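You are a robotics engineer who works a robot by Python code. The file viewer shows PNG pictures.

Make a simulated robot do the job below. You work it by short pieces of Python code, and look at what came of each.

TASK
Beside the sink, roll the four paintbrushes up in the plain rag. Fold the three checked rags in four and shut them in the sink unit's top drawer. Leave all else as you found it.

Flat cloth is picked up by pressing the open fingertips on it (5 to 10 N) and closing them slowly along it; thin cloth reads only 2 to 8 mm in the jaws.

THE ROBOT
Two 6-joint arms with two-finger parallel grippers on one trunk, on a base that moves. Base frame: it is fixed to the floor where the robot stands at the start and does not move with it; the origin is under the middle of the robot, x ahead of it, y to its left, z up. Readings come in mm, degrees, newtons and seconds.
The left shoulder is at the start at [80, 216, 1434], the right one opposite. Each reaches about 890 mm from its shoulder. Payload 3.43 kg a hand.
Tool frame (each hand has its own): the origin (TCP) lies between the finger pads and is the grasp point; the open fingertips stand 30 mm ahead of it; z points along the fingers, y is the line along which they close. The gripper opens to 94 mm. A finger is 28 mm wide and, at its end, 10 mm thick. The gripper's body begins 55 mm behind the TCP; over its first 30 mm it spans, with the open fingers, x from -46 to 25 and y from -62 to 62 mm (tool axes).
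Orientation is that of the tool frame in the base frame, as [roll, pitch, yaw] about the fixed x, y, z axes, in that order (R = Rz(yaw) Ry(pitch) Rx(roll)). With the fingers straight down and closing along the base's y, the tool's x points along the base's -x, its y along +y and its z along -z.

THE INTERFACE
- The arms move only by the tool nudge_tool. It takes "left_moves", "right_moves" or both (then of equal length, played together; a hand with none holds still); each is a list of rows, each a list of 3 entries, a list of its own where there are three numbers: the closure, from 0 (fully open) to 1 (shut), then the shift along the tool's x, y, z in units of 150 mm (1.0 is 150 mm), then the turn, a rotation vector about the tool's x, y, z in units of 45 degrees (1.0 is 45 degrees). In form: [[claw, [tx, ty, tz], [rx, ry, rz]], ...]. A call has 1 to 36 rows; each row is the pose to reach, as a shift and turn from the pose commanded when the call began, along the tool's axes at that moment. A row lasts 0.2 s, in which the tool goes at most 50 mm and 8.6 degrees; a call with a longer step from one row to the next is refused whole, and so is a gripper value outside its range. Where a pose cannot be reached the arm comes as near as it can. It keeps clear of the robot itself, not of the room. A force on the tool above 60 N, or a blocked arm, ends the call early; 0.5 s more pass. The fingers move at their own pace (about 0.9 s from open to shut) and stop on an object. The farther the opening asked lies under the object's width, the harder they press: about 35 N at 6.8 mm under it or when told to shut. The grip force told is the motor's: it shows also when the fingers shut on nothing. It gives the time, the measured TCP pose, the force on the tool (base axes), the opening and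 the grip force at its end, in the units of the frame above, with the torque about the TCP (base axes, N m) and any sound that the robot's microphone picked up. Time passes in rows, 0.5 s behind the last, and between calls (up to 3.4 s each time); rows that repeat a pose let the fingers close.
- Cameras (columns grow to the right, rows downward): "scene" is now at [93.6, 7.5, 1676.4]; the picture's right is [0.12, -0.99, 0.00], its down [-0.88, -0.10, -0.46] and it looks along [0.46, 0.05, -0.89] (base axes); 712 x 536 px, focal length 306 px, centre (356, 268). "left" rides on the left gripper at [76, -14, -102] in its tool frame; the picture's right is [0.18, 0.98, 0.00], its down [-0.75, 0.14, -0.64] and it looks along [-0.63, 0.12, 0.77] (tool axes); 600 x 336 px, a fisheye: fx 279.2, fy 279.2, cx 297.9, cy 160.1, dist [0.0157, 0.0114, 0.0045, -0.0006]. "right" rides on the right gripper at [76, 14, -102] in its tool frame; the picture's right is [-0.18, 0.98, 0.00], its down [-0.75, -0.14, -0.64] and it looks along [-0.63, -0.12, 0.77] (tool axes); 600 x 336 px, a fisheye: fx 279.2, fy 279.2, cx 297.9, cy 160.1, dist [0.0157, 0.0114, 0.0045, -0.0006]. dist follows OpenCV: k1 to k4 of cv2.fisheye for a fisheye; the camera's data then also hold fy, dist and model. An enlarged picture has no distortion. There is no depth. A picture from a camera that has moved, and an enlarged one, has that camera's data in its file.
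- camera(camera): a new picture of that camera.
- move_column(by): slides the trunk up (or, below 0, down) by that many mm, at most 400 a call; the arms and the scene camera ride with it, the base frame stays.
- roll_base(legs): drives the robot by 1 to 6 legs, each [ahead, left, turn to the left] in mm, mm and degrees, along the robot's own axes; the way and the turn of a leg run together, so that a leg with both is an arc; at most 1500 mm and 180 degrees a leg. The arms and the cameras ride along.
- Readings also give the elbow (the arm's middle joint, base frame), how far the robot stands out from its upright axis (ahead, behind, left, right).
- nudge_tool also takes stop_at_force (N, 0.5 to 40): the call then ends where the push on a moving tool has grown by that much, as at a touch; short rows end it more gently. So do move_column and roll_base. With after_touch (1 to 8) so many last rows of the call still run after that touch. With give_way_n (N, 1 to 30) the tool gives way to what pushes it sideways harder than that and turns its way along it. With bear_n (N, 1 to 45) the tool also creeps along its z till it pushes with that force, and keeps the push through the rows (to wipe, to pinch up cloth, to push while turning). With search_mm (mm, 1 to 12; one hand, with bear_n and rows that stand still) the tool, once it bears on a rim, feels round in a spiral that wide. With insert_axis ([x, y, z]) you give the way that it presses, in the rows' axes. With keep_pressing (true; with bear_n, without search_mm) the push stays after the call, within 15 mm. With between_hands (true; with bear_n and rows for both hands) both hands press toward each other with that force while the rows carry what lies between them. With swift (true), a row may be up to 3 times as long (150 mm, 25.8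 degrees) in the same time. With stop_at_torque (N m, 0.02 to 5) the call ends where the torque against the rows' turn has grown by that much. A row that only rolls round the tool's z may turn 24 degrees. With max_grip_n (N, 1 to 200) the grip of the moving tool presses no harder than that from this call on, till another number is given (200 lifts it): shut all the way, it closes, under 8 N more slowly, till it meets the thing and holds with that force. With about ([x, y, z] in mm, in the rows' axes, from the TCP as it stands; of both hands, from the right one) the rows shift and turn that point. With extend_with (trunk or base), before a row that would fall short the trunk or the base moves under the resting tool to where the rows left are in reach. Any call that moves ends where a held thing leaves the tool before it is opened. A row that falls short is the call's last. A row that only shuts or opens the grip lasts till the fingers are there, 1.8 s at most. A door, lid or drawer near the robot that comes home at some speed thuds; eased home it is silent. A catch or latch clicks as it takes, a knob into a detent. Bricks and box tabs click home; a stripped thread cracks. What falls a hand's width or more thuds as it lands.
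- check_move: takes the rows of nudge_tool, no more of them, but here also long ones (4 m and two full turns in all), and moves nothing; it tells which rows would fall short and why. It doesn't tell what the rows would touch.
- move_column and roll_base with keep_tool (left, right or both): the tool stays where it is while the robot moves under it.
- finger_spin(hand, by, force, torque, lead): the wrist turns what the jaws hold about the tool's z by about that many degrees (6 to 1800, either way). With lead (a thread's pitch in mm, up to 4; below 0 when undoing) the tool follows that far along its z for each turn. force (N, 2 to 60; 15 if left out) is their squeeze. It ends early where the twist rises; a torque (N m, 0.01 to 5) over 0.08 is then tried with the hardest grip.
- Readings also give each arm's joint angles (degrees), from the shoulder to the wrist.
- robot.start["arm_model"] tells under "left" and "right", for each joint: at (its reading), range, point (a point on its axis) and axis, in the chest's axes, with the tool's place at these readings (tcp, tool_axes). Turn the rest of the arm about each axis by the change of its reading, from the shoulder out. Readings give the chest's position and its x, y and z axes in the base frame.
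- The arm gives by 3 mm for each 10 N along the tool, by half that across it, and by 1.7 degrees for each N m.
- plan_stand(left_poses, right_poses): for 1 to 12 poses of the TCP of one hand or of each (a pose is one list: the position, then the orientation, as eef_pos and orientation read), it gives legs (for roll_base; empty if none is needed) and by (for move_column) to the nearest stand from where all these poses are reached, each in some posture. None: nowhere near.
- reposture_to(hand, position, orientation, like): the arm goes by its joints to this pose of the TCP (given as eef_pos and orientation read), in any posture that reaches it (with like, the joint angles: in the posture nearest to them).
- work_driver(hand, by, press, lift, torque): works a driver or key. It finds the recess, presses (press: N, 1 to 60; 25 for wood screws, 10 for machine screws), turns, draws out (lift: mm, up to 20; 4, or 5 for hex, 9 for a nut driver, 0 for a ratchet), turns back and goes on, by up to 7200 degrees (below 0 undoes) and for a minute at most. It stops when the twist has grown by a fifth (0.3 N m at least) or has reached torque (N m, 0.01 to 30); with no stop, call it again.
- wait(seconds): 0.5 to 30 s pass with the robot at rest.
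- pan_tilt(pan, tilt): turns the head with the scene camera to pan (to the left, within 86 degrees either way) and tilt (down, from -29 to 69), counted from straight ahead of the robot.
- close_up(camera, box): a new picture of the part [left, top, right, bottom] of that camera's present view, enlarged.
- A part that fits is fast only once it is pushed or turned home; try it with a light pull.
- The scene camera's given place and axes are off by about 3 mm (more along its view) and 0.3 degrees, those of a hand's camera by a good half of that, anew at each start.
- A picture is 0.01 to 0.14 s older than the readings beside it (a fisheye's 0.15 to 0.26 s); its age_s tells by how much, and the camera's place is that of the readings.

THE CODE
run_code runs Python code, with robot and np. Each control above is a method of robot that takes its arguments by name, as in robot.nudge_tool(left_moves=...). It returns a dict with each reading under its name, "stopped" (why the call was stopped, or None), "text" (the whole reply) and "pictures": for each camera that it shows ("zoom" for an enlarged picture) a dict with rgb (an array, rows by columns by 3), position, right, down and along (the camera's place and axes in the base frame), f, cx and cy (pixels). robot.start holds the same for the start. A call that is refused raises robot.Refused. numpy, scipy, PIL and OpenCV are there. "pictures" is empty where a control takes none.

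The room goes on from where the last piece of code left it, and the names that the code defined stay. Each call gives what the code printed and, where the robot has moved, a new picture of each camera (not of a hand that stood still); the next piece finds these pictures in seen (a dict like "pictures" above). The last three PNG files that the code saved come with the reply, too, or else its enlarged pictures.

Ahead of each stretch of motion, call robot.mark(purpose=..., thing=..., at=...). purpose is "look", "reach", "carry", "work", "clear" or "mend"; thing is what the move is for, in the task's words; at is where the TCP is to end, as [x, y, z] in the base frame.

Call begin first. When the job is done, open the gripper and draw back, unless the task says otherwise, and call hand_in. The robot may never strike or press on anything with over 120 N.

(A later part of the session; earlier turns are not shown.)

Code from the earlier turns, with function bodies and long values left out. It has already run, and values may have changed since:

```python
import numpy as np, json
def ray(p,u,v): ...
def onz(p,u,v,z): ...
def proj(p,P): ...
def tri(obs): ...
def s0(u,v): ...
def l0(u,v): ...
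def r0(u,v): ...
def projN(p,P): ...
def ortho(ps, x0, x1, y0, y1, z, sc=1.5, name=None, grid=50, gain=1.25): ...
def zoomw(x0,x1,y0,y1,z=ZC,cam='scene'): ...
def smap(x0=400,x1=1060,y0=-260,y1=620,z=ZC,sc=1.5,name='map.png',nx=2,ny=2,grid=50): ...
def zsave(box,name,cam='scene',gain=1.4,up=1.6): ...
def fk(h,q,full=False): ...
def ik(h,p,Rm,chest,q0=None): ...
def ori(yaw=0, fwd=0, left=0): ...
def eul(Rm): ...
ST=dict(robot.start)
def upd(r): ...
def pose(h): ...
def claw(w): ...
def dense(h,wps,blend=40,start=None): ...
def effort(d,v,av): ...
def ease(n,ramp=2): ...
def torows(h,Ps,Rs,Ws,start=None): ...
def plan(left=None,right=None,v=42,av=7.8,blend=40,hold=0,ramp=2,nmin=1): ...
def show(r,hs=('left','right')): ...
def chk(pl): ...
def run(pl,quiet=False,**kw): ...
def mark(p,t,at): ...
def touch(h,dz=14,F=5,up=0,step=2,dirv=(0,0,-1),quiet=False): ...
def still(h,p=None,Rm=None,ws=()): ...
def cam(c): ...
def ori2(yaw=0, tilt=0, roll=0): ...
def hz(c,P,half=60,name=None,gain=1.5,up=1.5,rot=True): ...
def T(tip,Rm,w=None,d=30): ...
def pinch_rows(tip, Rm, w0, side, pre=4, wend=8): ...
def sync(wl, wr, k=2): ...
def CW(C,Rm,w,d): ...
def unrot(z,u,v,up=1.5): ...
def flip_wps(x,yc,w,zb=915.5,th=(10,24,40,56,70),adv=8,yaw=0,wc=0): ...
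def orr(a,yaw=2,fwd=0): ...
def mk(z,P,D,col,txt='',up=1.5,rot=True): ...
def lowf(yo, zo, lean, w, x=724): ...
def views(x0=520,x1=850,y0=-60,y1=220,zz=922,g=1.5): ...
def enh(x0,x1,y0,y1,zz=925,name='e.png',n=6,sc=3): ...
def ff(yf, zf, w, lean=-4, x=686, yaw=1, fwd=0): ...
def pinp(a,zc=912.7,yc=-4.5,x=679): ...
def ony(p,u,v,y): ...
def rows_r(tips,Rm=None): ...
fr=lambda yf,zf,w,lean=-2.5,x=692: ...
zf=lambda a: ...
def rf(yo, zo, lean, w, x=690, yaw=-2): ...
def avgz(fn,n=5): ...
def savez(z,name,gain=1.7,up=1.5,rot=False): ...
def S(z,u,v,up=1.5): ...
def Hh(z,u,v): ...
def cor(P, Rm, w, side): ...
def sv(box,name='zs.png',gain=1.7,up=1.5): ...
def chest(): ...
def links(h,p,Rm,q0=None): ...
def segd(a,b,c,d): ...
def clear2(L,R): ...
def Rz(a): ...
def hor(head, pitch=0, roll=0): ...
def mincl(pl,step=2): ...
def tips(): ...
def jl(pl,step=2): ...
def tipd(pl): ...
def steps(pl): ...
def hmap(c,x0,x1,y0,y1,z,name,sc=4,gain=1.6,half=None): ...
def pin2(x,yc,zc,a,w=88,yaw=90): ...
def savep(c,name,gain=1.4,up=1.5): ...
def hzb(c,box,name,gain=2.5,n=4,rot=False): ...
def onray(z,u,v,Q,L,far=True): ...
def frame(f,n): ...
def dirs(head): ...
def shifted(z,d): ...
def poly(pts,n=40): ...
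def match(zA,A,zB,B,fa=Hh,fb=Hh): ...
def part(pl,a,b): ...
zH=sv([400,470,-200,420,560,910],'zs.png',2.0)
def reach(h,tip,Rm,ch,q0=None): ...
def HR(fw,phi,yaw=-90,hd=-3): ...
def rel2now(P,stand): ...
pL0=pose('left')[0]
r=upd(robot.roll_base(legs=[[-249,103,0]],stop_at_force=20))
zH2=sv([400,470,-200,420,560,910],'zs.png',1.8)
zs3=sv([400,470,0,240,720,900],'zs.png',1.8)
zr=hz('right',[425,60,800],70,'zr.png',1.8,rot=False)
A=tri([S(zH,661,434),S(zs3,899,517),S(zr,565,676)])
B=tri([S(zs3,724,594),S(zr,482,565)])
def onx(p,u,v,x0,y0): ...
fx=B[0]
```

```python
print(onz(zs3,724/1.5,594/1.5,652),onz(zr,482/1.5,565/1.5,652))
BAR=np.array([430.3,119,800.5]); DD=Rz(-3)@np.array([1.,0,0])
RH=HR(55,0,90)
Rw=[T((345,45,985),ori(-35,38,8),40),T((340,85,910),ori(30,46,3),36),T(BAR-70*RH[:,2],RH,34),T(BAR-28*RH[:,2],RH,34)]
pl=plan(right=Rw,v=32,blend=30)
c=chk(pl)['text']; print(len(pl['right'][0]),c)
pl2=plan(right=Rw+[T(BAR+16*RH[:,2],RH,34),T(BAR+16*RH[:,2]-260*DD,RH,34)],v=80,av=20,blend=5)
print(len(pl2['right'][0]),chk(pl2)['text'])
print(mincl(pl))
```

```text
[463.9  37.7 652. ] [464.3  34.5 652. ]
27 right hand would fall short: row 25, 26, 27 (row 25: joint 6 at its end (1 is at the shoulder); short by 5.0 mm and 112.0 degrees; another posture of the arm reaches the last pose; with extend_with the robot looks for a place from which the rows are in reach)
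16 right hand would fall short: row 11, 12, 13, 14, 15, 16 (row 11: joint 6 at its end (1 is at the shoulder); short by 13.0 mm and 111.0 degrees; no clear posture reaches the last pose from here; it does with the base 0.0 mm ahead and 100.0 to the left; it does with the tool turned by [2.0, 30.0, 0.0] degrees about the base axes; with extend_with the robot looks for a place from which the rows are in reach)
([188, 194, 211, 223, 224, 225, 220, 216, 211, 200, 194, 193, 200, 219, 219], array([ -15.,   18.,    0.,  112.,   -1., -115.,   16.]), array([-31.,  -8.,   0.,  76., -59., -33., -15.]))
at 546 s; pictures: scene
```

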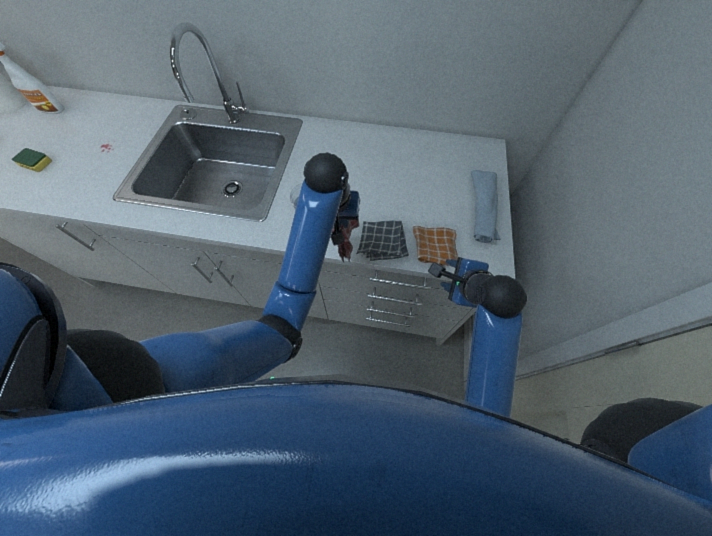

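```python
ch=chest()
for yaw,fw,ph,dy in[(-90,50,0,0),(-90,50,8,0),(-90,52,8,-25),(-90,48,5,-25),(-90,52,12,-25),(90,55,0,0),(90,52,0,0),(90,52,10,0)]:
    q=[-30,0,0,70,-30,-45,(140 if yaw==-90 else -40)];out=[]
    for s in np.linspace(0,1,4):
        Rm=HR(fw,ph,yaw); bar=BAR-260*s*DD+[0,dy,0]
        q,e=ik('right',T(bar+16*Rm[:,2],Rm)[0],Rm,ch,q); out.append((np.round(q[[0,1,3,4,5,6]]).astype(int).tolist(),round(e)))
    print(yaw,fw,ph,dy,out)
# body clearance with the mirrored roll (same body, camera inside)
for fw,ph in[(55,0),(50,8),(45,0),(50,20)]:
  for d in(200,230,260):
    Rm=HR(fw,ph,-90); 
    pl2=plan(right=[T((340,85,910),Rm,36),T(BAR+16*Rm[:,2],Rm,34),T(BAR+16*Rm[:,2]-d*DD,Rm,34)],v=60,av=20,blend=5)
    print(fw,ph,d,len(pl2['right'][0]),chk(pl2)['text'][:170])
```

```text
-90 50 0 0 [([-26, -1, 67, -50, -29, 156], 0), ([-37, -12, 78, -55, -37, 167], 0), ([-51, -21, 87, -52, -47, 172], 15), ([-65, -27, 95, -43, -58, 172], 48)]
-90 50 8 0 [([-21, -3, 68, -34, -19, 138], 0), ([-30, -14, 79, -47, -24, 156], 0), ([-45, -24, 87, -54, -34, 172], 8), ([-60, -31, 96, -45, -43, 172], 42)]
-90 52 8 -25 [([-17, -4, 69, -31, -15, 133], 0), ([-25, -16, 79, -49, -19, 155], 0), ([-39, -26, 88, -58, -28, 172], 9), ([-53, -34, 96, -49, -36, 172], 42)]
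-90 48 5 -25 [([-18, -3, 70, -29, -23, 131], 0), ([-27, -15, 81, -41, -26, 148], 0), ([-43, -25, 88, -54, -35, 172], 1), ([-58, -33, 97, -45, -45, 172], 35)]
-90 52 12 -25 [([-14, -4, 69, -6, -11, 106], 0), ([-21, -16, 79, -34, -12, 138], 0), ([-35, -27, 87, -60, -20, 172], 5), ([-48, -35, 95, -52, -27, 172], 37)]
90 55 0 0 [([-27, -1, 63, -66, -27, -8], 0), ([-39, -12, 74, -67, -36, 0], 0), ([-58, -20, 80, -67, -51, 12], 0), ([-88, -22, 82, -58, -74, 26], 0)]
90 52 0 0 [([-27, -1, 65, -56, -28, -18], 0), ([-37, -12, 76, -60, -36, -8], 0), ([-56, -20, 83, -62, -50, 6], 0), ([-86, -23, 85, -56, -72, 23], 0)]
90 52 10 0 [([-20, -3, 67, -34, -15, -43], 0), ([-29, -15, 78, -52, -20, -20], 0), ([-48, -24, 85, -66, -32, 5], 0), ([-84, -28, 87, -62, -60, 26], 0)]
55 0 200 11 right hand would fall short: row 8, 9, 10, 11 (row 8: joint 6 at its end (1 is at the shoulder); short by 37.0 mm and 1.0 degrees; no clear posture reaches the last pose 
55 0 230 11 right hand would fall short: row 8, 9, 10, 11 (row 8: joint 6 at its end (1 is at the shoulder); short by 59.0 mm and 1.0 degrees; no clear posture reaches the last pose 
55 0 260 12 right hand would fall short: row 8, 9, 10, 11, 12 (row 8: joint 6 at its end (1 is at the shoulder); short by 37.0 mm and 1.0 degrees; no clear posture reaches the last p
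50 8 200 11 right hand would fall short: row 10, 11 (row 10: joint 6 at its end (1 is at the shoulder); short by 30.0 mm and 0.0 degrees; another posture of the arm reaches the last 
50 8 230 11 right hand would fall short: row 9, 10, 11 (row 9: joint 6 at its end (1 is at the shoulder); short by 9.0 mm and 0.0 degrees; no clear posture reaches the last pose from
50 8 260 12 right hand would fall short: row 10, 11, 12 (row 10: joint 6 at its end (1 is at the shoulder); short by 43.0 mm and 0.0 degrees; no clear posture reaches the last pose f
45 0 200 11 right hand would fall short: row 11 (row 11: joint 6 at its end (1 is at the shoulder); short by 21.0 mm and 1.0 degrees; another posture of the arm reaches the last pose
45 0 230 11 right hand would fall short: row 10, 11 (row 10: joint 6 at its end (1 is at the shoulder); short by 33.0 mm and 0.0 degrees; no clear posture reaches the last pose from 
45 0 260 12 right hand would fall short: row 10, 11, 12 (row 10: joint 6 at its end (1 is at the shoulder); short by 17.0 mm and 0.0 degrees; no clear posture reaches the last pose f
50 20 200 11 right hand would fall short: row 11 (row 11: joint 6 at its end (1 is at the shoulder); short by 10.0 mm and 0.0 degrees; another posture of the arm reaches the last pose
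50 20 230 11 right hand would fall short: row 10, 11 (row 10: joint 6 at its end (1 is at the shoulder); short by 21.0 mm and 0.0 degrees; another posture of the arm reaches the last 
50 20 260 12 right hand would fall short: row 11, 12 (row 11: joint 6 at its end (1 is at the shoulder); short by 48.0 mm and 1.0 degrees; no clear posture reaches the last pose from
at 546 s; pictures: scene
```

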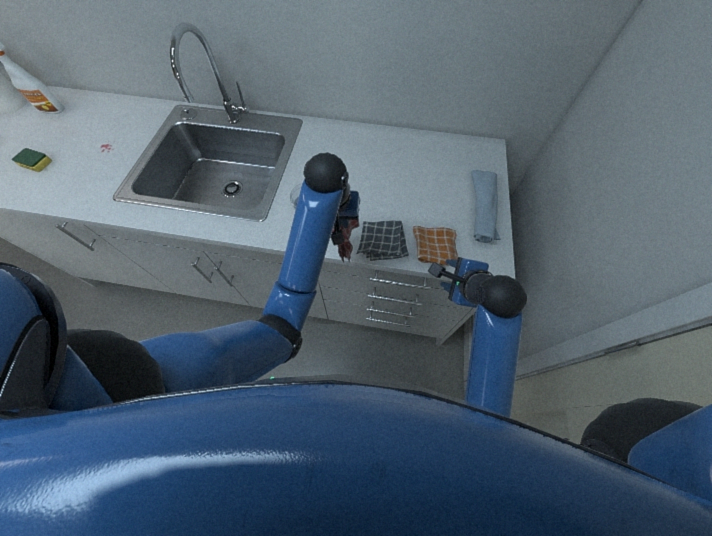

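```python
RH=HR(53,0,90)
Rw=[T((345,45,985),ori(-35,38,8),40),T((340,85,910),ori(30,45,3),36),T(BAR-70*RH[:,2],RH,34),T(BAR-25*RH[:,2],RH,34)]
pl=plan(right=Rw,v=34,av=8.4,blend=30); n=len(pl['right'][0]); k=n//2
mark('reach','top drawer handle',Rw[-1][0])
a=part(pl,0,k); c=chk(a)['text']; print(n,c)
if 'every row' in c:
    r=run(a,quiet=True)
    b=part(pl,k,n); c=chk(b)['text']; print(c)
    if 'every row' in c:
        r=run(b)
        for d in(230,260,280):
            print(d,chk(plan(right=[T(BAR+17*RH[:,2],RH,34),T(BAR+17*RH[:,2]-d*DD,RH,34)],v=30,blend=2))['text'][:300])
        zr=hz('right',BAR,130,'zr.png',1.8,rot=False)
        zs4=sv([380,470,0,240,760,910],'zs.png',1.8)
```

```text
26 every row is in reach
every row is in reach
 right: p=[386.7 121.6 834.3] z_axis=[ 80.  -4. -60.] y_axis=[-60.   4. -80.] F=[-1.0, -1.8, -0.3] w=32.9 g=0.1 q=[-31.  -8.   0.  77. -54. -33. -19.]
  > right joints allow a turn about the tool's z of: [190.0, -150.0]
230 right hand would fall short: row 9, 10, 11 (row 9: the arm would meet the robot's body; short by 4.0 mm and 0.0 degrees; no clear posture reaches the last pose from here; it does with the base 0.0 mm ahead and 100.0 to the left; it does with the tool turned by [1.0, 15.0, 0.0] degrees about the base
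260 right hand would fall short: row 9, 10, 11, 12 (row 9: the arm would meet the robot's body; short by 5.0 mm and 0.0 degrees; no clear posture reaches the last pose from here; it does with the base 0.0 mm ahead and 100.0 to the left; it does with the tool turned by [2.0, 30.0, 0.0] degrees about the 
280 right hand would fall short: row 10, 11, 12, 13 (row 10: the arm would meet the robot's body; short by 26.0 mm and 0.0 degrees; no clear posture reaches the last pose from here; it does with the base 0.0 mm ahead and 100.0 to the left; it does with the tool turned by [14.0, 21.0, 17.0] degrees about
at 552 s; pictures: scene, right, zr.png, zs.png
```

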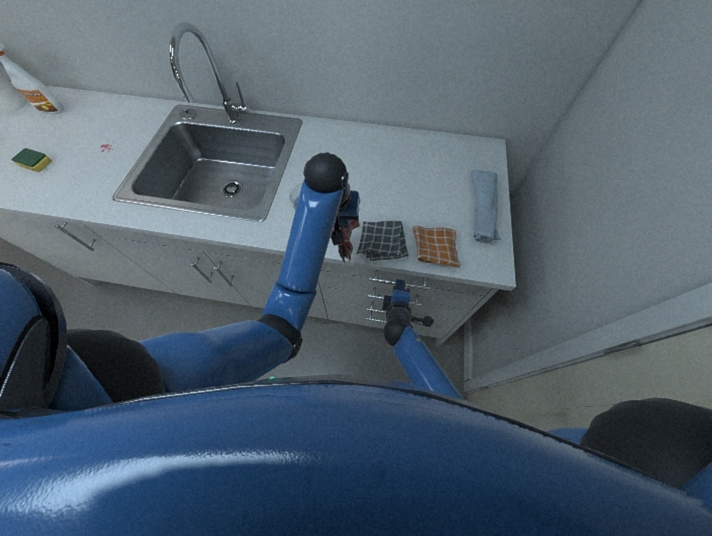

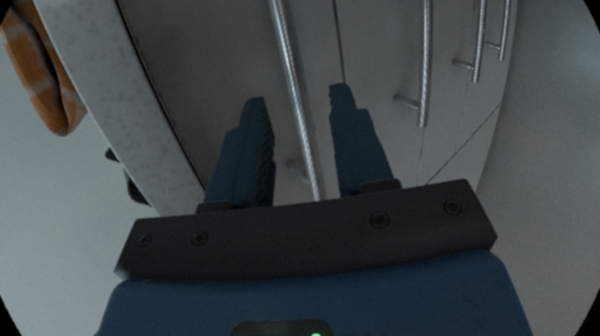

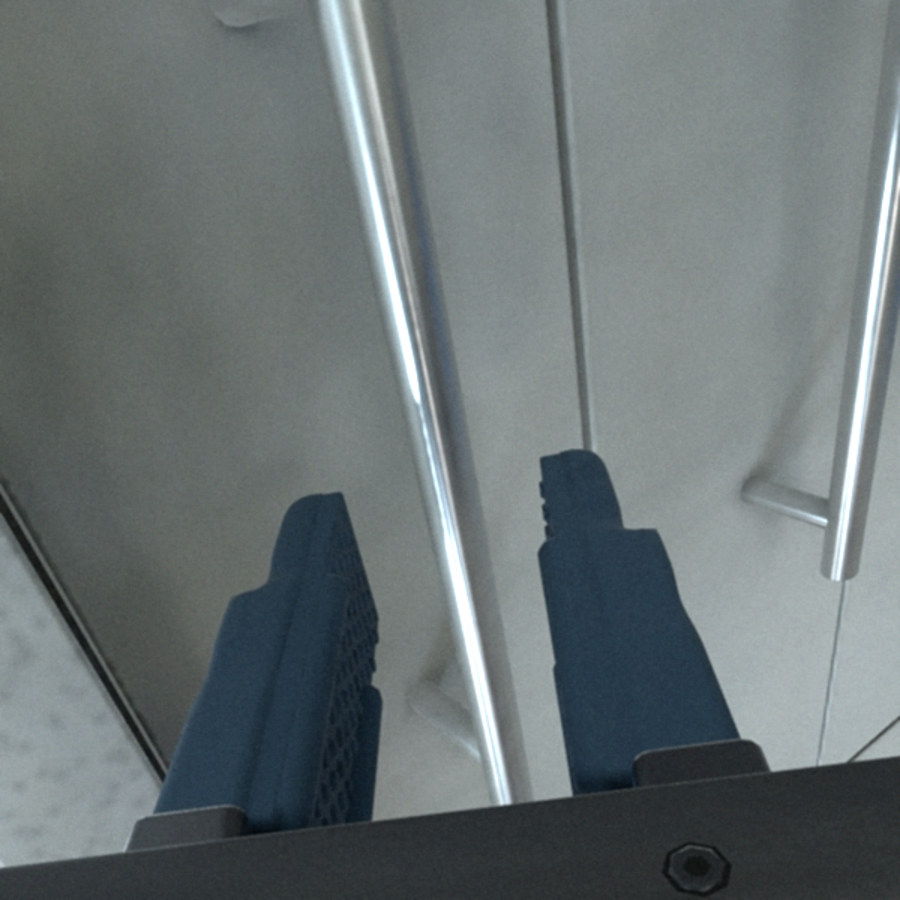

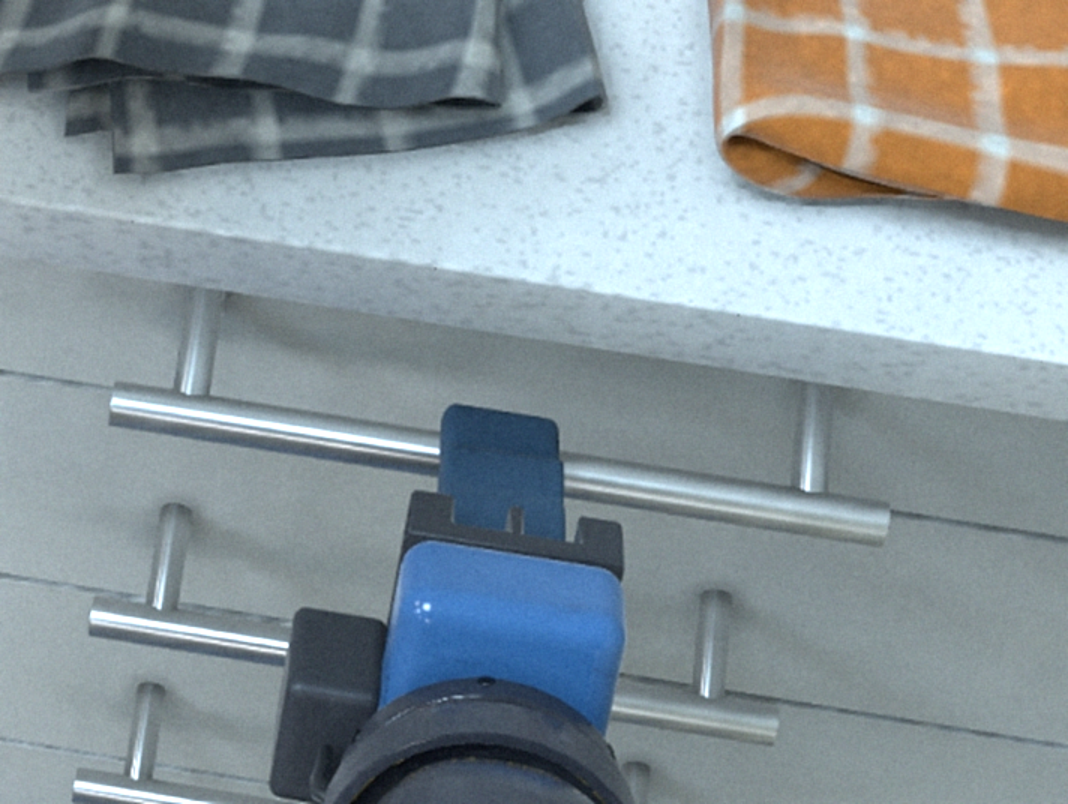

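```python
print([np.round(proj(zr,BAR+[0.052*d,d,0]),0)*1.5 for d in(-30,0,40)])
for fw,ph,dy in[(53,10,-20),(50,10,-20),(50,12,-35),(48,10,-35),(50,18,-20),(50,20,0),(50,0,-45),(48,5,-45)]:
    Rm=HR(fw,ph,90); b=BAR+[0.052*dy,dy,0]+17*Rm[:,2]; res=[]
    for d in(220,240,260,280):
        t=chk(plan(right=[T(b,Rm,34),T(b-d*DD,Rm,34)],v=30,blend=2))['text']; res.append('ok' if 'every' in t else 'x')
    q=ST['right_joint angles'];out=[]
    for s in np.linspace(0,1,4):
        q,e=ik('right',T(b-250*s*DD,Rm)[0],Rm,chest(),q); out.append(np.round(q[[4,5,6]]).astype(int).tolist())
    print(fw,ph,dy,res,out)
```

```text
[array([420., 336.]), array([450. , 484.5]), array([481.5, 636. ])]
53 10 -20 ['ok', 'x', 'x', 'x'] [[-29, -12, -50], [-51, -16, -24], [-69, -27, 4], [-66, -56, 26]]
50 10 -20 ['ok', 'x', 'x', 'x'] [[-18, -16, -61], [-36, -18, -38], [-59, -26, -7], [-63, -52, 21]]
50 12 -35 ['ok', 'ok', 'x', 'x'] [[3, -14, -83], [-17, -14, -60], [-54, -18, -16], [-66, -46, 22]]
48 10 -35 ['ok', 'ok', 'x', 'x'] [[-6, -18, -74], [-22, -18, -55], [-49, -23, -20], [-61, -47, 17]]
50 18 -20 ['ok', 'ok', 'ok', 'x'] [[32, -15, -113], [18, -12, -96], [-38, -9, -34], [-72, -36, 24]]
50 20 0 ['ok', 'ok', 'x', 'x'] [[34, -14, -114], [16, -11, -93], [-45, -10, -24], [-72, -36, 25]]
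50 0 -45 ['ok', 'x', 'x', 'x'] [[-43, -24, -35], [-52, -29, -22], [-60, -40, -3], [-57, -64, 19]]
48 5 -45 ['ok', 'x', 'x', 'x'] [[-23, -21, -56], [-36, -23, -40], [-53, -30, -13], [-58, -54, 17]]
at 552 s; pictures: scene
```

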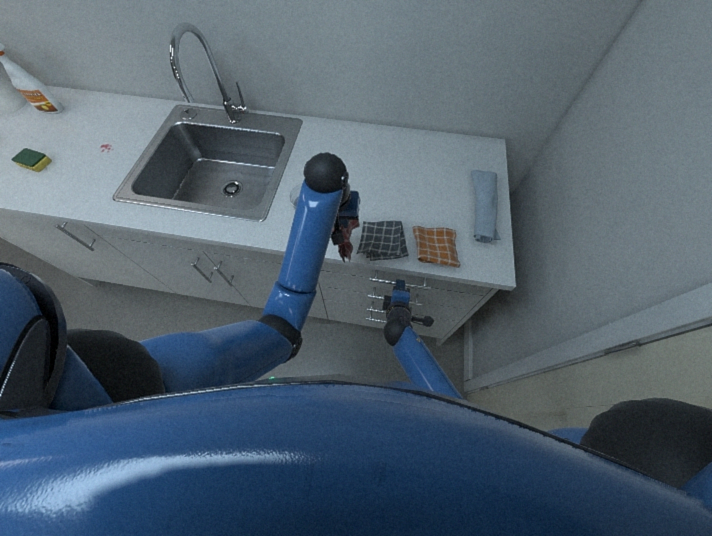

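```python
def HP(d,fw,w,dep=17):
    Rm=HR(fw,0,90); return T(BAR-d*DD+dep*Rm[:,2],Rm,w)
def pullwps(d0,d1,w,f0=53,f1=24,da=35,db=280,n=10):
    return [HP(d,f0+(f1-f0)*np.clip((d-da)/(db-da),0,1),w) for d in np.linspace(d0,d1,n)]
for db,f1 in[(280,24),(280,30),(300,22)]:
    t=chk(plan(right=[HP(0,53,30)]+pullwps(35,db,30,f1=f1,db=db),v=20,blend=2))['text']; print(db,f1,t[:200])
```

```text
280 24 right hand would fall short: row 18 (row 18: the arm would meet the robot's body; short by 3.0 mm and 0.0 degrees; no clear posture reaches the last pose from here; it does with the base 0.0 mm ahead 
280 30 right hand would fall short: row 16, 17, 18 (row 16: the arm would meet the robot's body; short by 8.0 mm and 1.0 degrees; no clear posture reaches the last pose from here; it does with the base 0.0 m
300 22 right hand would fall short: row 18, 19 (row 18: the arm would meet the robot's body; short by 19.0 mm and 2.0 degrees; no clear posture reaches the last pose from here; it does with the base 0.0 mm a
at 552 s; pictures: scene
```

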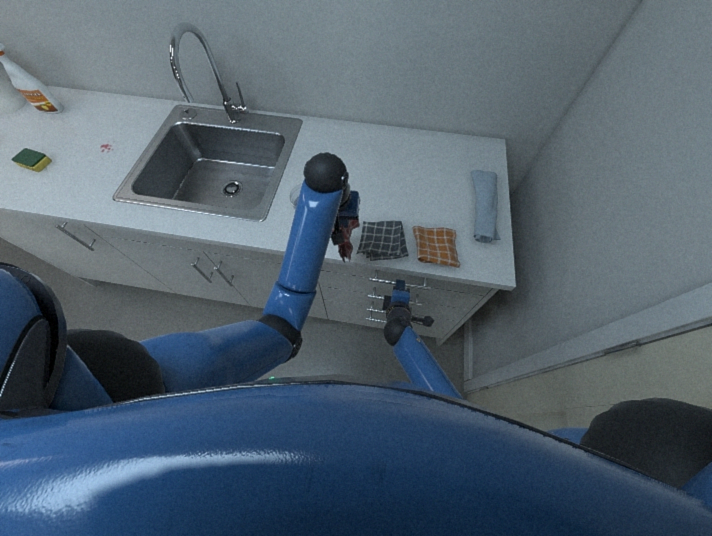

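```python
BAR=np.array([430.3,119,800.5])+np.array([0.052,1,0])*-15
t=chk(plan(right=[HP(0,53,30)]+pullwps(35,275,30,f1=22,db=275),v=20,blend=2))['text']; print(t[:200])
if 'every row' in t:
    mark('reach','top drawer handle',HP(0,53,30)[0])
    pl=plan(right=[T(BAR-8*RH[:,2],RH,32),HP(0,53,30)],v=14,blend=8)
    Ps,Rs,Ws=pl['right']; Ps=Ps+[Ps[-1]]*2; Rs=Rs+[Rs[-1]]*2; Ws=Ws+[0,0]
    r=run({'right':(Ps,Rs,Ws)},max_grip_n=30)
    if abs(r['right_grip_width']-11)<4 and not r['stopped']:
        mark('work','pull the top drawer open',HP(275,22,0)[0])
        r=run(plan(right=[HP(35,53,0)],v=6),stop_at_force=38)
        print(r['text'][-400:])
```

```text
every row is in reach
 right: p=[420.8 104.1 809.3] z_axis=[ 80.  -4. -60.] y_axis=[-60.   3. -80.] F=[3.1, -3.0, 2.7] w=11.8 g=28.6 q=[-24.  -2.   0.  66. -57. -26. -18.]
  > right joints allow a turn about the tool's z of: [190.0, -150.0]
 right: p=[385.2 105.9 809.3] z_axis=[ 80.  -5. -60.] y_axis=[-60.   3. -80.] F=[6.2, -3.1, 4.2] w=11.8 g=28.7 q=[-28.  -7.   0.  71. -60. -29. -13.]
  > right joints allow a turn about the tool's z of: [180.0, -160.0]
 70.9, -60.0, -28.9, -13.4]
right_elbow: [-17.0, -12.0, 1103.0]
right joints allow a turn about the tool's z of: [180.0, -160.0]
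trunk travel left (down, up): [-799.0, 41.0]
robot x, y, heading: [-89.9, 207.1, 0.1]
stands out: [560.0, 340.0, 340.0, 340.0]
chest position: [-92.2, 206.0, 1467.4]
chest axes: [[1.0, -0.0007, 0.0], [0.0007, 1.0, 0.0002], [0.0, -0.0002, 1.0]]
head pan, tilt: [6.7, 62.5]
at 557 s; pictures: scene, right
```

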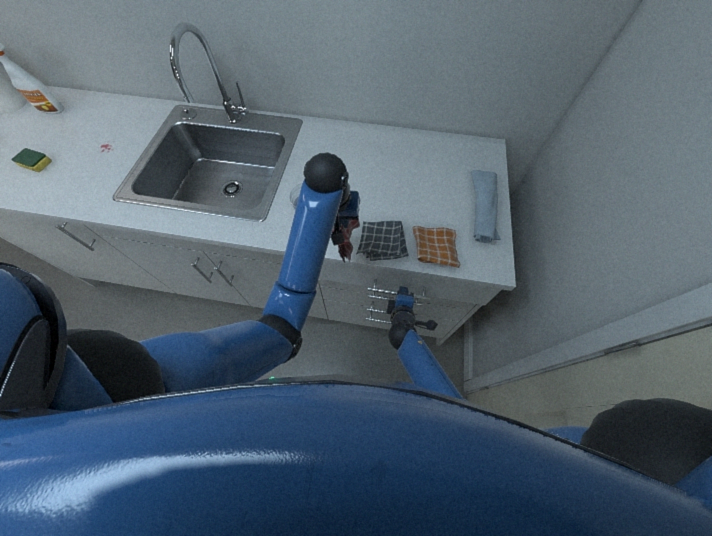

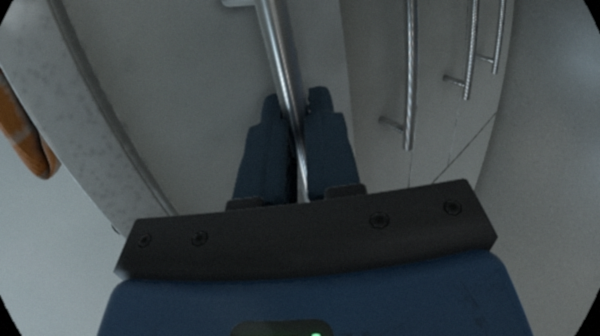

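```python
pl=plan(right=pullwps(35,275,0,f1=22,db=275)[1:],v=15,blend=2,ramp=3)
print(len(pl['right'][0]))
r=run(pl,max_grip_n=14)
print(r['stopped'])
zD=sv([150,450,-220,450,730,880],'zs.png',1.8)
```

```text
19
 right: p=[148.6 118.9 813.8] z_axis=[ 37.  -1. -93.] y_axis=[-93.   5. -37.] F=[5.0, 0.8, 3.2] w=11.8 g=14.5 q=[-58. -28.   0. 102. -21. -64. -22.]
  > right joints allow a turn about the tool's z of: [190.0, -150.0]
None
at 561 s; pictures: scene, right, zs.png
```

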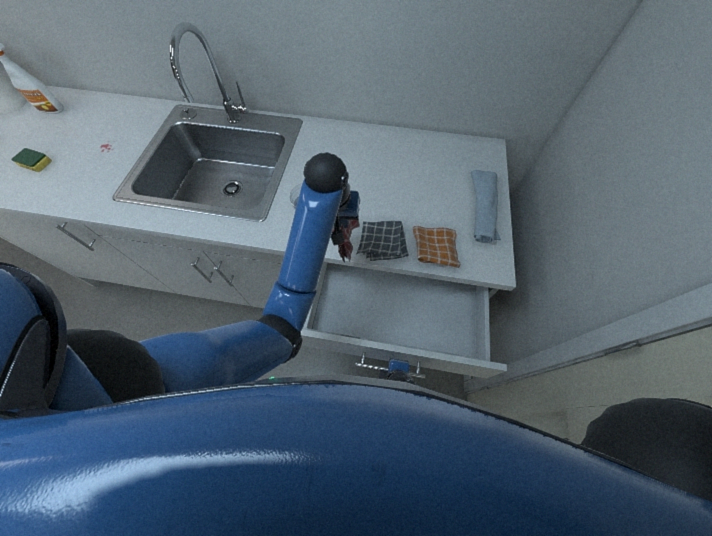

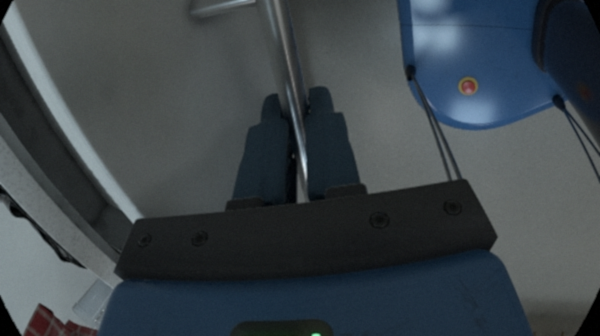

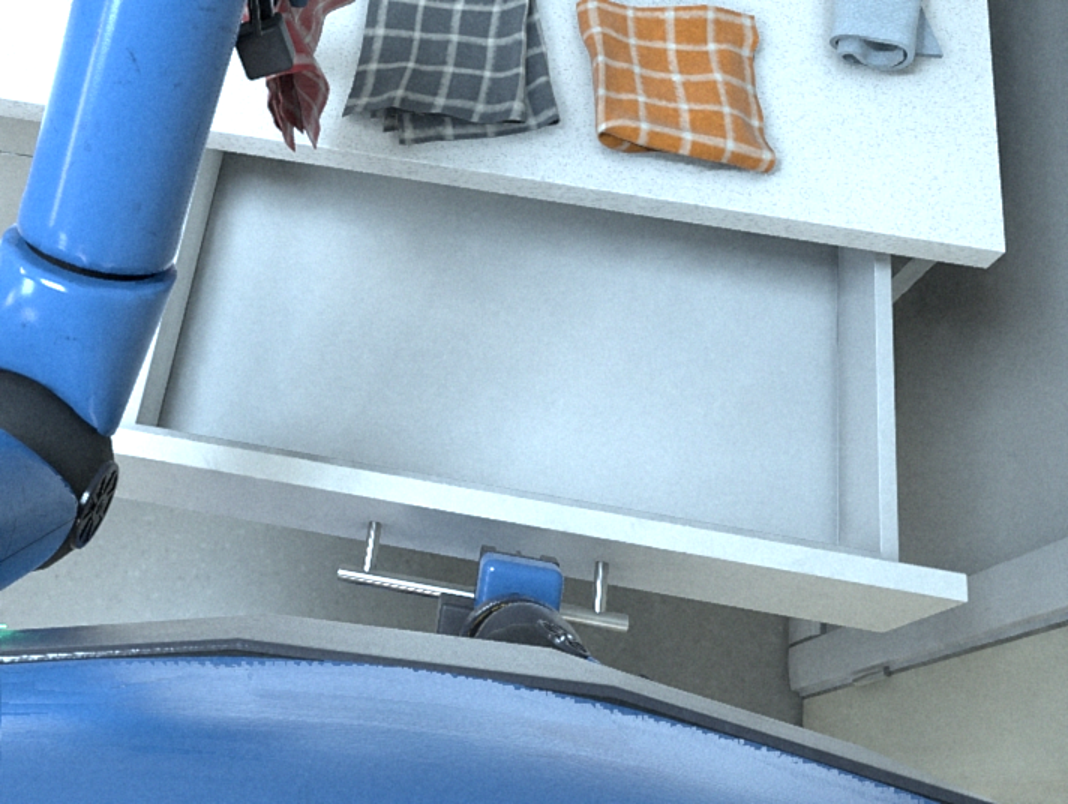

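```python
pL=savep('left','pl.png',1.6); pR=savep('right','pr.png',2.0)
F0=BAR-275*DD+38*DD
for nm,(u,v) in {'front top outer right':(967,600),'front bottom right':(880,630),'front top outer mid':(500,514),'post base L':(374,523),'post base R':(602,564)}.items():
    print(nm,onx(zD,u/1.5,v/1.5,F0[0],F0[1]))
def DF(P): # drawer frame: along, lateral from the centre line
    d=np.array(P)-np.array([430.3,119,0]); return np.round([d@DD,d@(Rz(-3)@[0,1,0]),P[2]],1)
for zz in(740,750,760,770):
    print('floor',zz,[DF(onz(zD,u/1.5,v/1.5,zz)) for u,v in[(223,152),(157,426),(838,247),(837,545)]])
for zz in(830,840,850,860):
    print('wall top inner',zz,[DF(onz(zD,u/1.5,v/1.5,zz)) for u,v in[(134,425),(874,252),(880,553),(892,255)]])
zE=sv([190,440,330,440,740,880],'zs.png',1.5)
```

```text
front top outer right [ 178.1 -164.5  872.5]
front bottom right [ 178.3 -161.4  734.8]
front top outer mid [193.8 133.8 888.9]
post base L [197.9 213.1 799.7]
post base R [189.4  51.5 794.5]
floor 740 [array([ 67.5, 261.3, 740. ]), array([-178.9,  261. ,  740. ]), array([  65.6, -264.2,  740. ]), array([-182. , -261.1,  740. ])]
floor 750 [array([ 62.4, 259.4, 750. ]), array([-181.5,  259. ,  750. ]), array([  60.5, -260.8,  750. ]), array([-184.6, -257.7,  750. ])]
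floor 760 [array([ 57.2, 257.4, 760. ]), array([-184.2,  257.1,  760. ]), array([  55.4, -257.3,  760. ]), array([-187.2, -254.2,  760. ])]
floor 770 [array([ 52.1, 255.5, 770. ]), array([-186.8,  255.2,  770. ]), array([  50.2, -253.8,  770. ]), array([-189.7, -250.8,  770. ])]
wall top inner 830 [array([-204.5,  259.7,  830. ]), array([  19.8, -259.8,  830. ]), array([-205.7, -258.8,  830. ]), array([  19.6, -273.2,  830. ])]
wall top inner 840 [array([-207.1,  257.6,  840. ]), array([  14.6, -256. ,  840. ]), array([-208.3, -255. ,  840. ]), array([  14.4, -269.2,  840. ])]
wall top inner 850 [array([-209.7,  255.4,  850. ]), array([   9.5, -252.3,  850. ]), array([-210.9, -251.3,  850. ]), array([   9.3, -265.3,  850. ])]
wall top inner 860 [array([-212.3,  253.3,  860. ]), array([   4.4, -248.5,  860. ]), array([-213.5, -247.5,  860. ]), array([   4.1, -261.4,  860. ])]
at 561 s; pictures: pl.png, pr.png, zs.png
```

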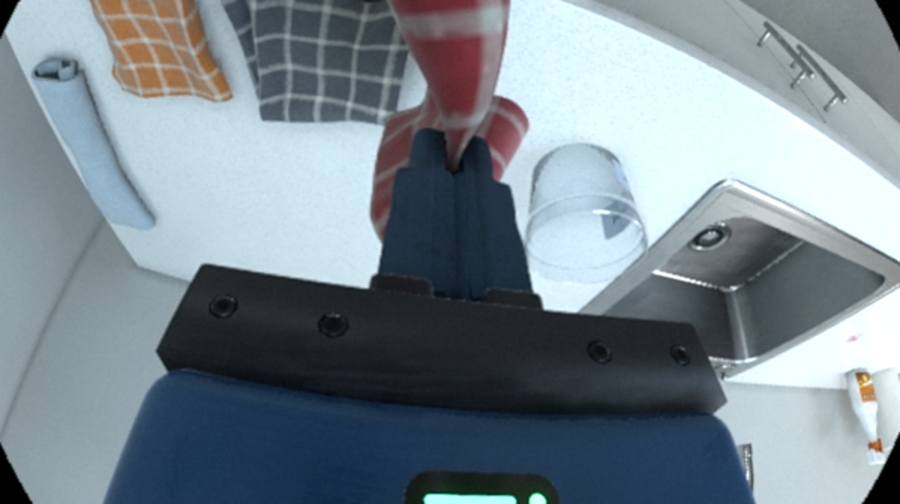

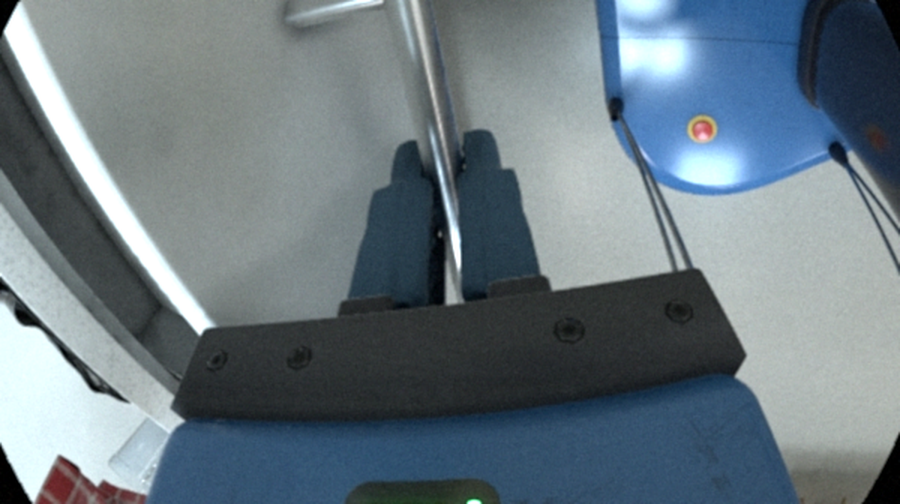

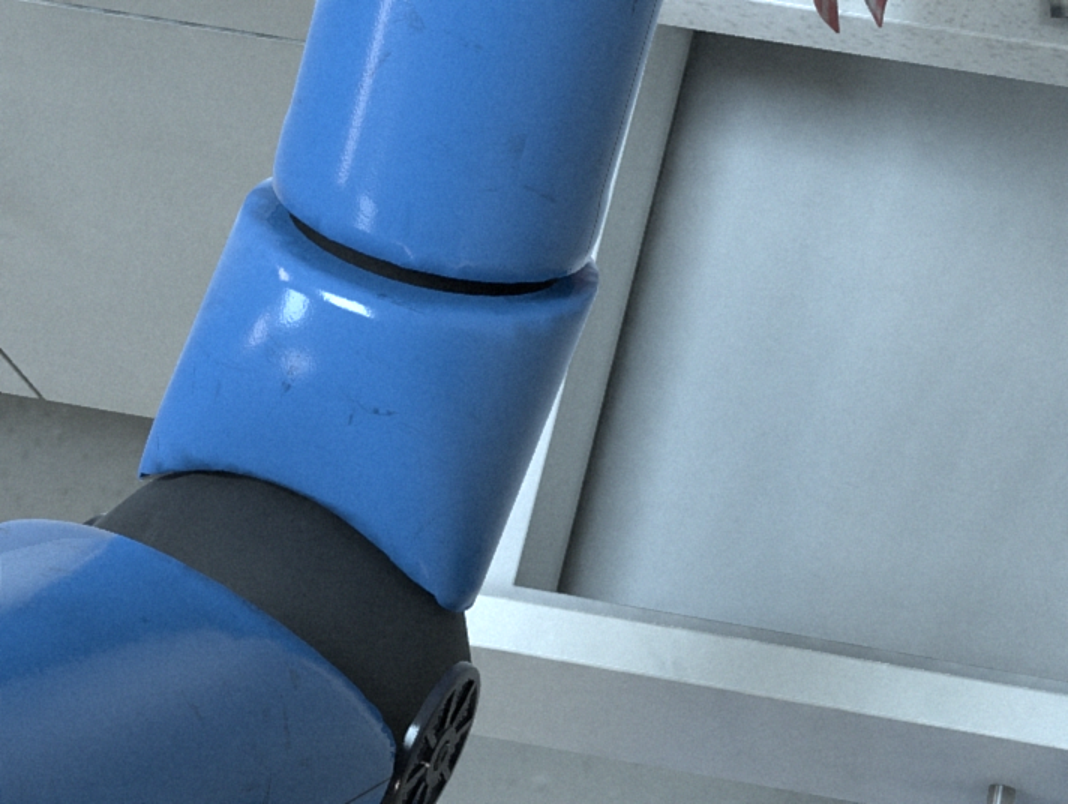

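```python
LL=Rz(-3)@np.array([0,1.,0])
def DP(a,l,z): return np.array([430.3,119,0])+a*DD+l*LL+np.array([0,0,z])
def DO(yaw=0,fwd=0,left=0): return Rz(-3)@ori(yaw,fwd,left)
tR=tips()[1]; R22=HR(22,0,90)
Rw=[T(tR+[2,0,30],R22,38),T(tR+[3,-15,75],HR(20,0,90),42),T(tR+[12,-45,118],DO(90,15,0),50),T((270,0,935),DO(90,6,0),66),T((335,-20,935),DO(90,3,0),76)]
Lw=[T((390,370,1060),ori(-2,14,-3),0),T(DP(-90,345,985),DO(0,7,-3),0),T(DP(-86,345,868),DO(0,0,0),0)]
# the sweep, for a check only
Sw=[T(DP(-86,266,860),DO(0,0,6),0),T(DP(-86,228,835),DO(0,0,14),0),T(DP(-86,195,785),DO(0,0,22),0),T(DP(-86,165,768),DO(0,0,26),0),T(DP(-86,125,764),DO(0,0,28),0)]
pl=plan(left=Lw,right=Rw,v=30,blend=25)
print(len(pl['left'][0]),chk(pl)['text'],mincl(pl))
pl2=plan(left=Lw+Sw,v=40,blend=25); print(len(pl2['left'][0]),chk(pl2)['text'])
q,e,La=links('left',*Sw[-1][:2]); q2,e2,Ra=links('right',*Rw[-1][:2]); print(np.round(q),np.round(q2),clear2(La,Ra))
```

```text
14 every row is in reach ([190, 189, 219, 272, 321, 321, 321, 321], array([  7.,   3.,   0.,  93.,  -0., -96., -10.]), array([   2.,   -2.,    0.,  111.,   -0., -106.,  -89.]))
17 every row is in reach
[-39.  27.   0.  32. -23. -78.  44.] [   2.   -2.    0.  111.   -0. -106.  -89.] 70.86978389297474
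at 561 s; pictures: scene
```

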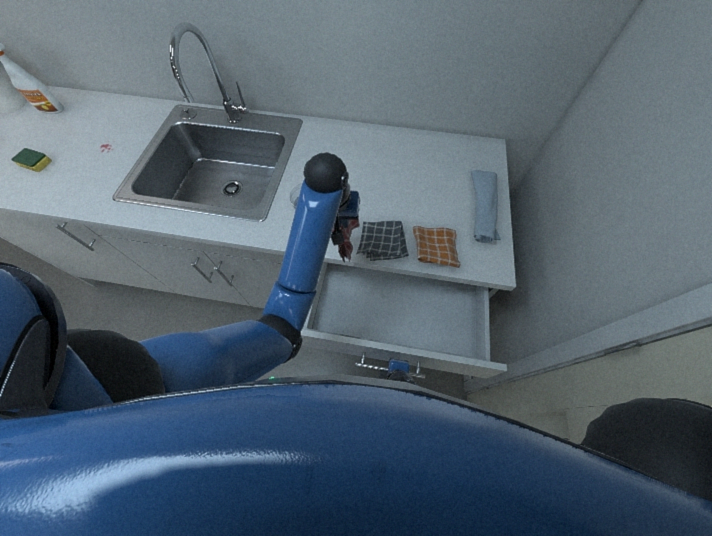

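```python
Rw[-1]=T((335,-35,935),DO(90,3,0),76)
mark('clear','top drawer handle',Rw[0][0])
p,Rm=pose('right')
r=run({'right':([p,p],[Rm,Rm],[26,38])},quiet=True)
pl=plan(left=Lw,right=Rw,v=24,blend=25)
c=chk(pl)['text']; print(len(pl['left'][0]),c)
if 'every row' in c:
    mark('carry','red checked rag to the top drawer',Lw[-1][0])
    r=run(pl)
    zr=hz('right',tips()[0]-[0,0,50],60,'zr.png',1.8)
    z=sv([250,450,350,520,740,900],'zs.png',1.6)
    pL=savep('left','pl.png',1.6)
```

```text
16 every row is in reach
 left: p=[362.7 468.2 897.6] z_axis=[  -0.    0. -100.] y_axis=[  5. 100.   0.] F=[-0.2, -0.5, -0.8] w=3.6 g=21.4 q=[  7.   3.   0.  92.  -0. -96. -10.]
 right: p=[334.3 -34.1 962.9] z_axis=[   5.   -1. -100.] y_axis=[-100.    5.   -5.] F=[-0.7, 2.2, -0.5] w=76.4 g=0.0 q=[   4.   -2.    0.  110.   -0. -105.  -91.]
  > left joints allow a turn about the tool's z of: [160.0, -180.0]
  > right joints allow a turn about the tool's z of: [260.0, -80.0]
at 567 s; pictures: scene, right, left, zr.png, zs.png, pl.png
```

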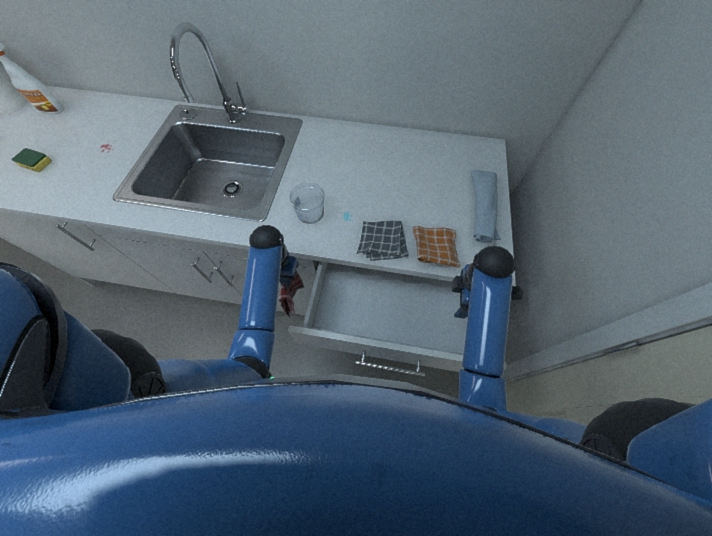

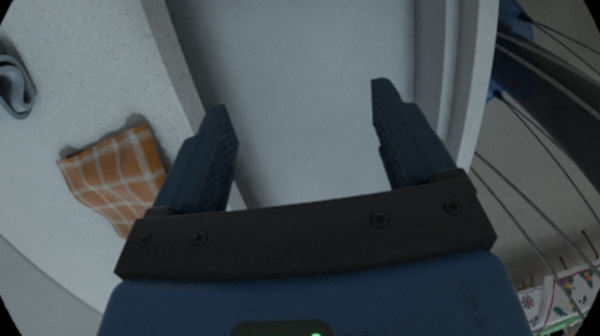

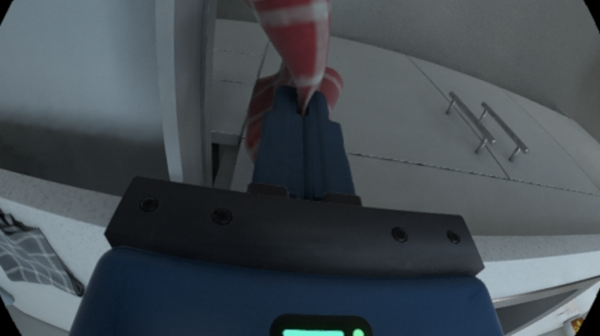

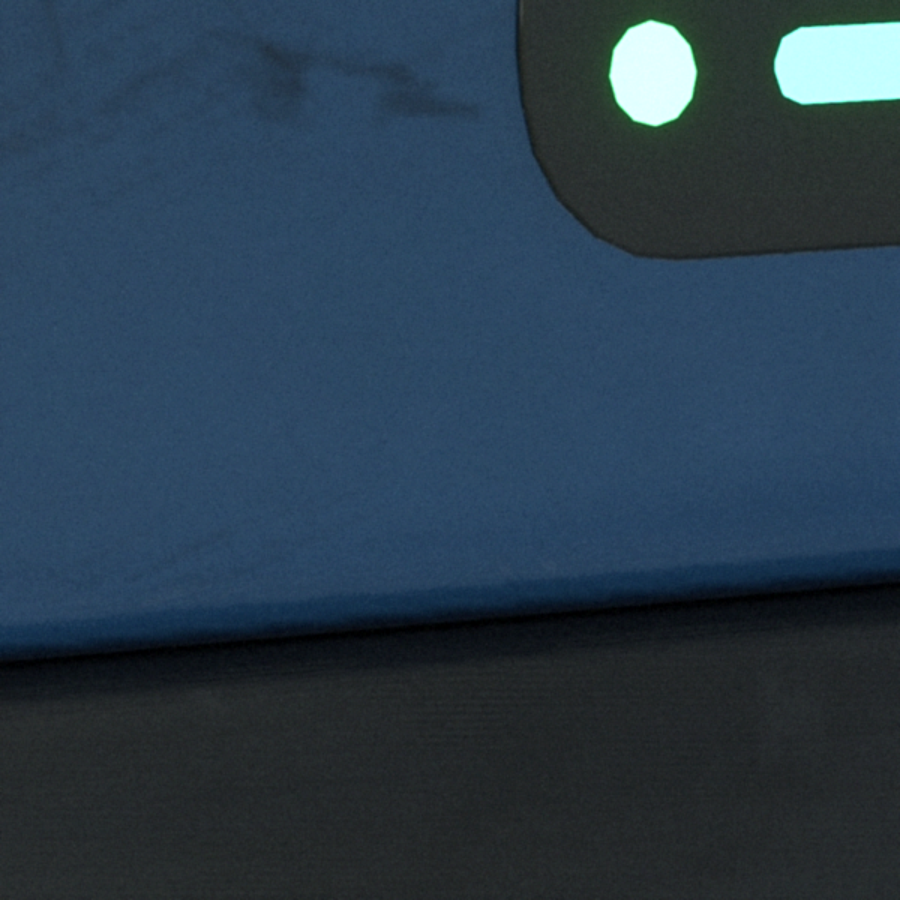

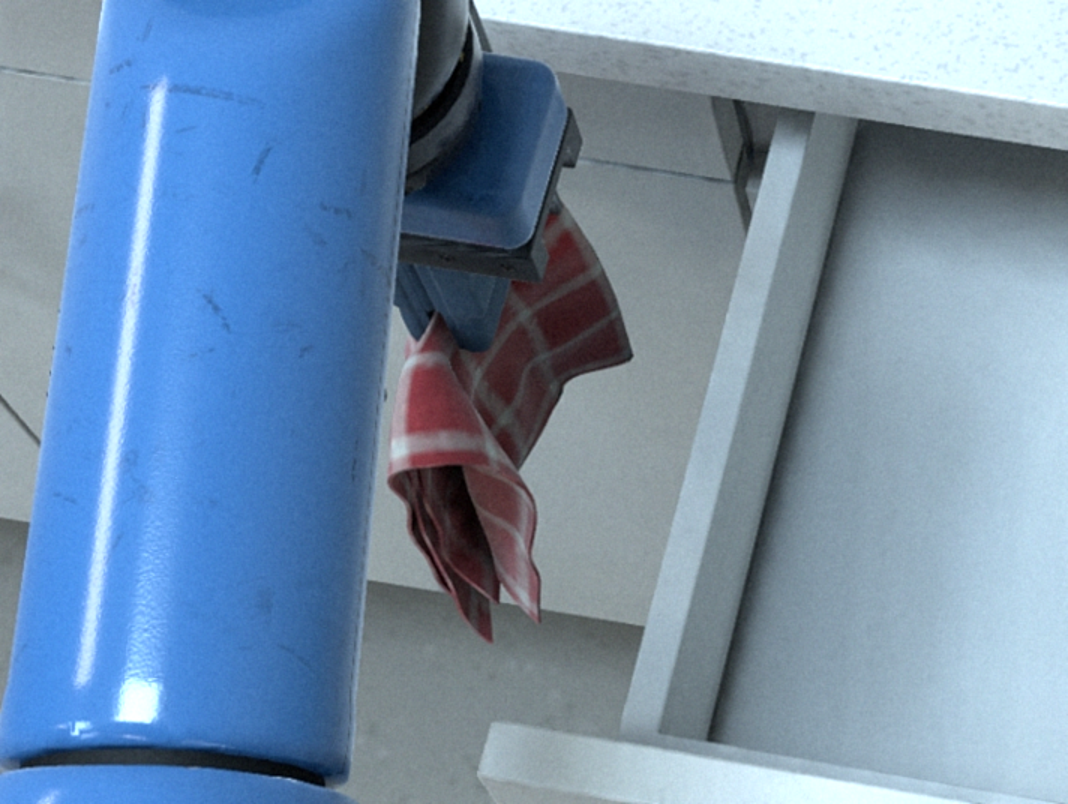

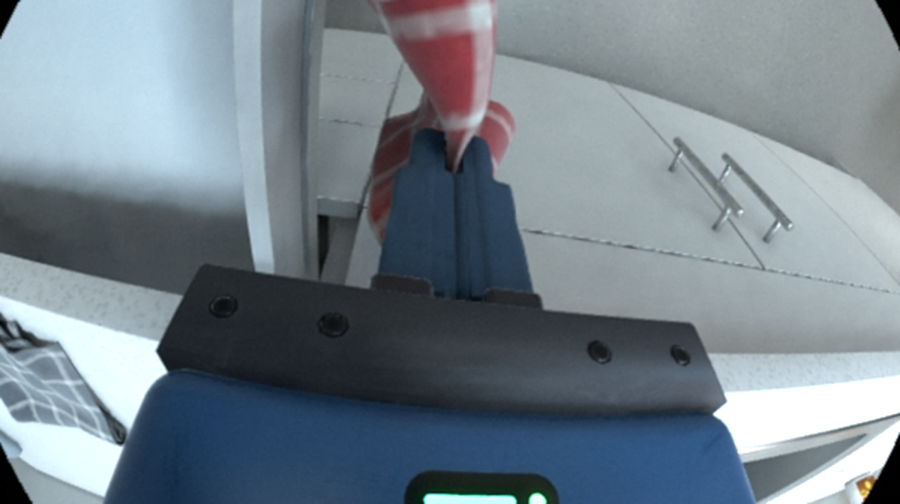

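```python
def lz(obs,ax=(1,2)):
    A=[];b=[]
    for p,u,v in obs:
        o,d=ray(p,u/1.5,v/1.5); o2=DF(o).astype(float); d2=np.array([d@DD,d@LL,d[2]])
        n=np.array([-d2[ax[1]],d2[ax[0]]]); n/=np.linalg.norm(n); A.append(n); b.append(n@o2[list(ax)])
    A=np.array(A);b=np.array(b); x=np.linalg.lstsq(A,b,rcond=None)[0]; return np.round(x,1),np.round(A@x-b,1)
print('outer top',lz([(z,780,112),(z,621,730),(pL,261,5),(pL,263,150),(pL,272,262)]))
print('inner top',lz([(z,815,115),(z,658,732),(pL,233,5),(pL,241,150),(pL,254,262)]))
print('outer bottom vs l=273',[ (lambda o,d:(o[2]+d[2]*(273-DF(o)[1])/(d@LL)))(*ray(pL,u/1.5,v/1.5)) for u,v in[(303,100),(303,250)]])
for l0 in(258,260,262):
    print('floor if wall at',l0,[ round((lambda o,d:(o[2]+d[2]*(l0-DF(o)[1])/(d@LL)))(*ray(z,u/1.5,v/1.5)),1) for u,v in[(858,121),(710,738)]])
zr=hzb('right',[360,0,540,180],'zr.png',2.0,2,False)
for nm,(u,v),l0 in[('near corner',(540,622),343),('near corner2',(491,641),350),('spine near',(425,468),345),('far corner',(632,358),310)]:
    o,d=ray(z,u/1.5,v/1.5); print(nm,[DF(onz(z,u/1.5,v/1.5,zz)) for zz in(760,775,790,880)])
```

```text
outer top (array([266.6, 846.6]), array([ 0.1, -0.1, -0.2, -0.2,  0.4]))
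inner top (array([255.3, 845.9]), array([ 0.4, -0.4,  0.4, -0.5,  0.1]))
outer bottom vs l=273 [np.float64(805.3033578366702), np.float64(809.3243080415725)]
floor if wall at 258 [np.float64(753.9), np.float64(751.4)]
floor if wall at 260 [np.float64(743.6), np.float64(741.1)]
floor if wall at 262 [np.float64(733.3), np.float64(730.8)]
near corner [array([-149.1,  322.5,  760. ]), array([-153.6,  318.6,  775. ]), array([-158.1,  314.6,  790. ]), array([-185. ,  290.9,  880. ])]
near corner2 [array([-158.4,  337.1,  760. ]), array([-162.7,  332.9,  775. ]), array([-167.1,  328.8,  790. ]), array([-193.1,  303.7,  880. ])]
spine near [array([-101.6,  376.5,  760. ]), array([-106.8,  371.7,  775. ]), array([-112.1,  366.9,  790. ]), array([-143.5,  338. ,  880. ])]
far corner [array([-48.9, 315.7, 760. ]), array([-55. , 311.9, 775. ]), array([-61., 308., 790.]), array([-97.5, 285. , 880. ])]
at 567 s; pictures: zr.png
```

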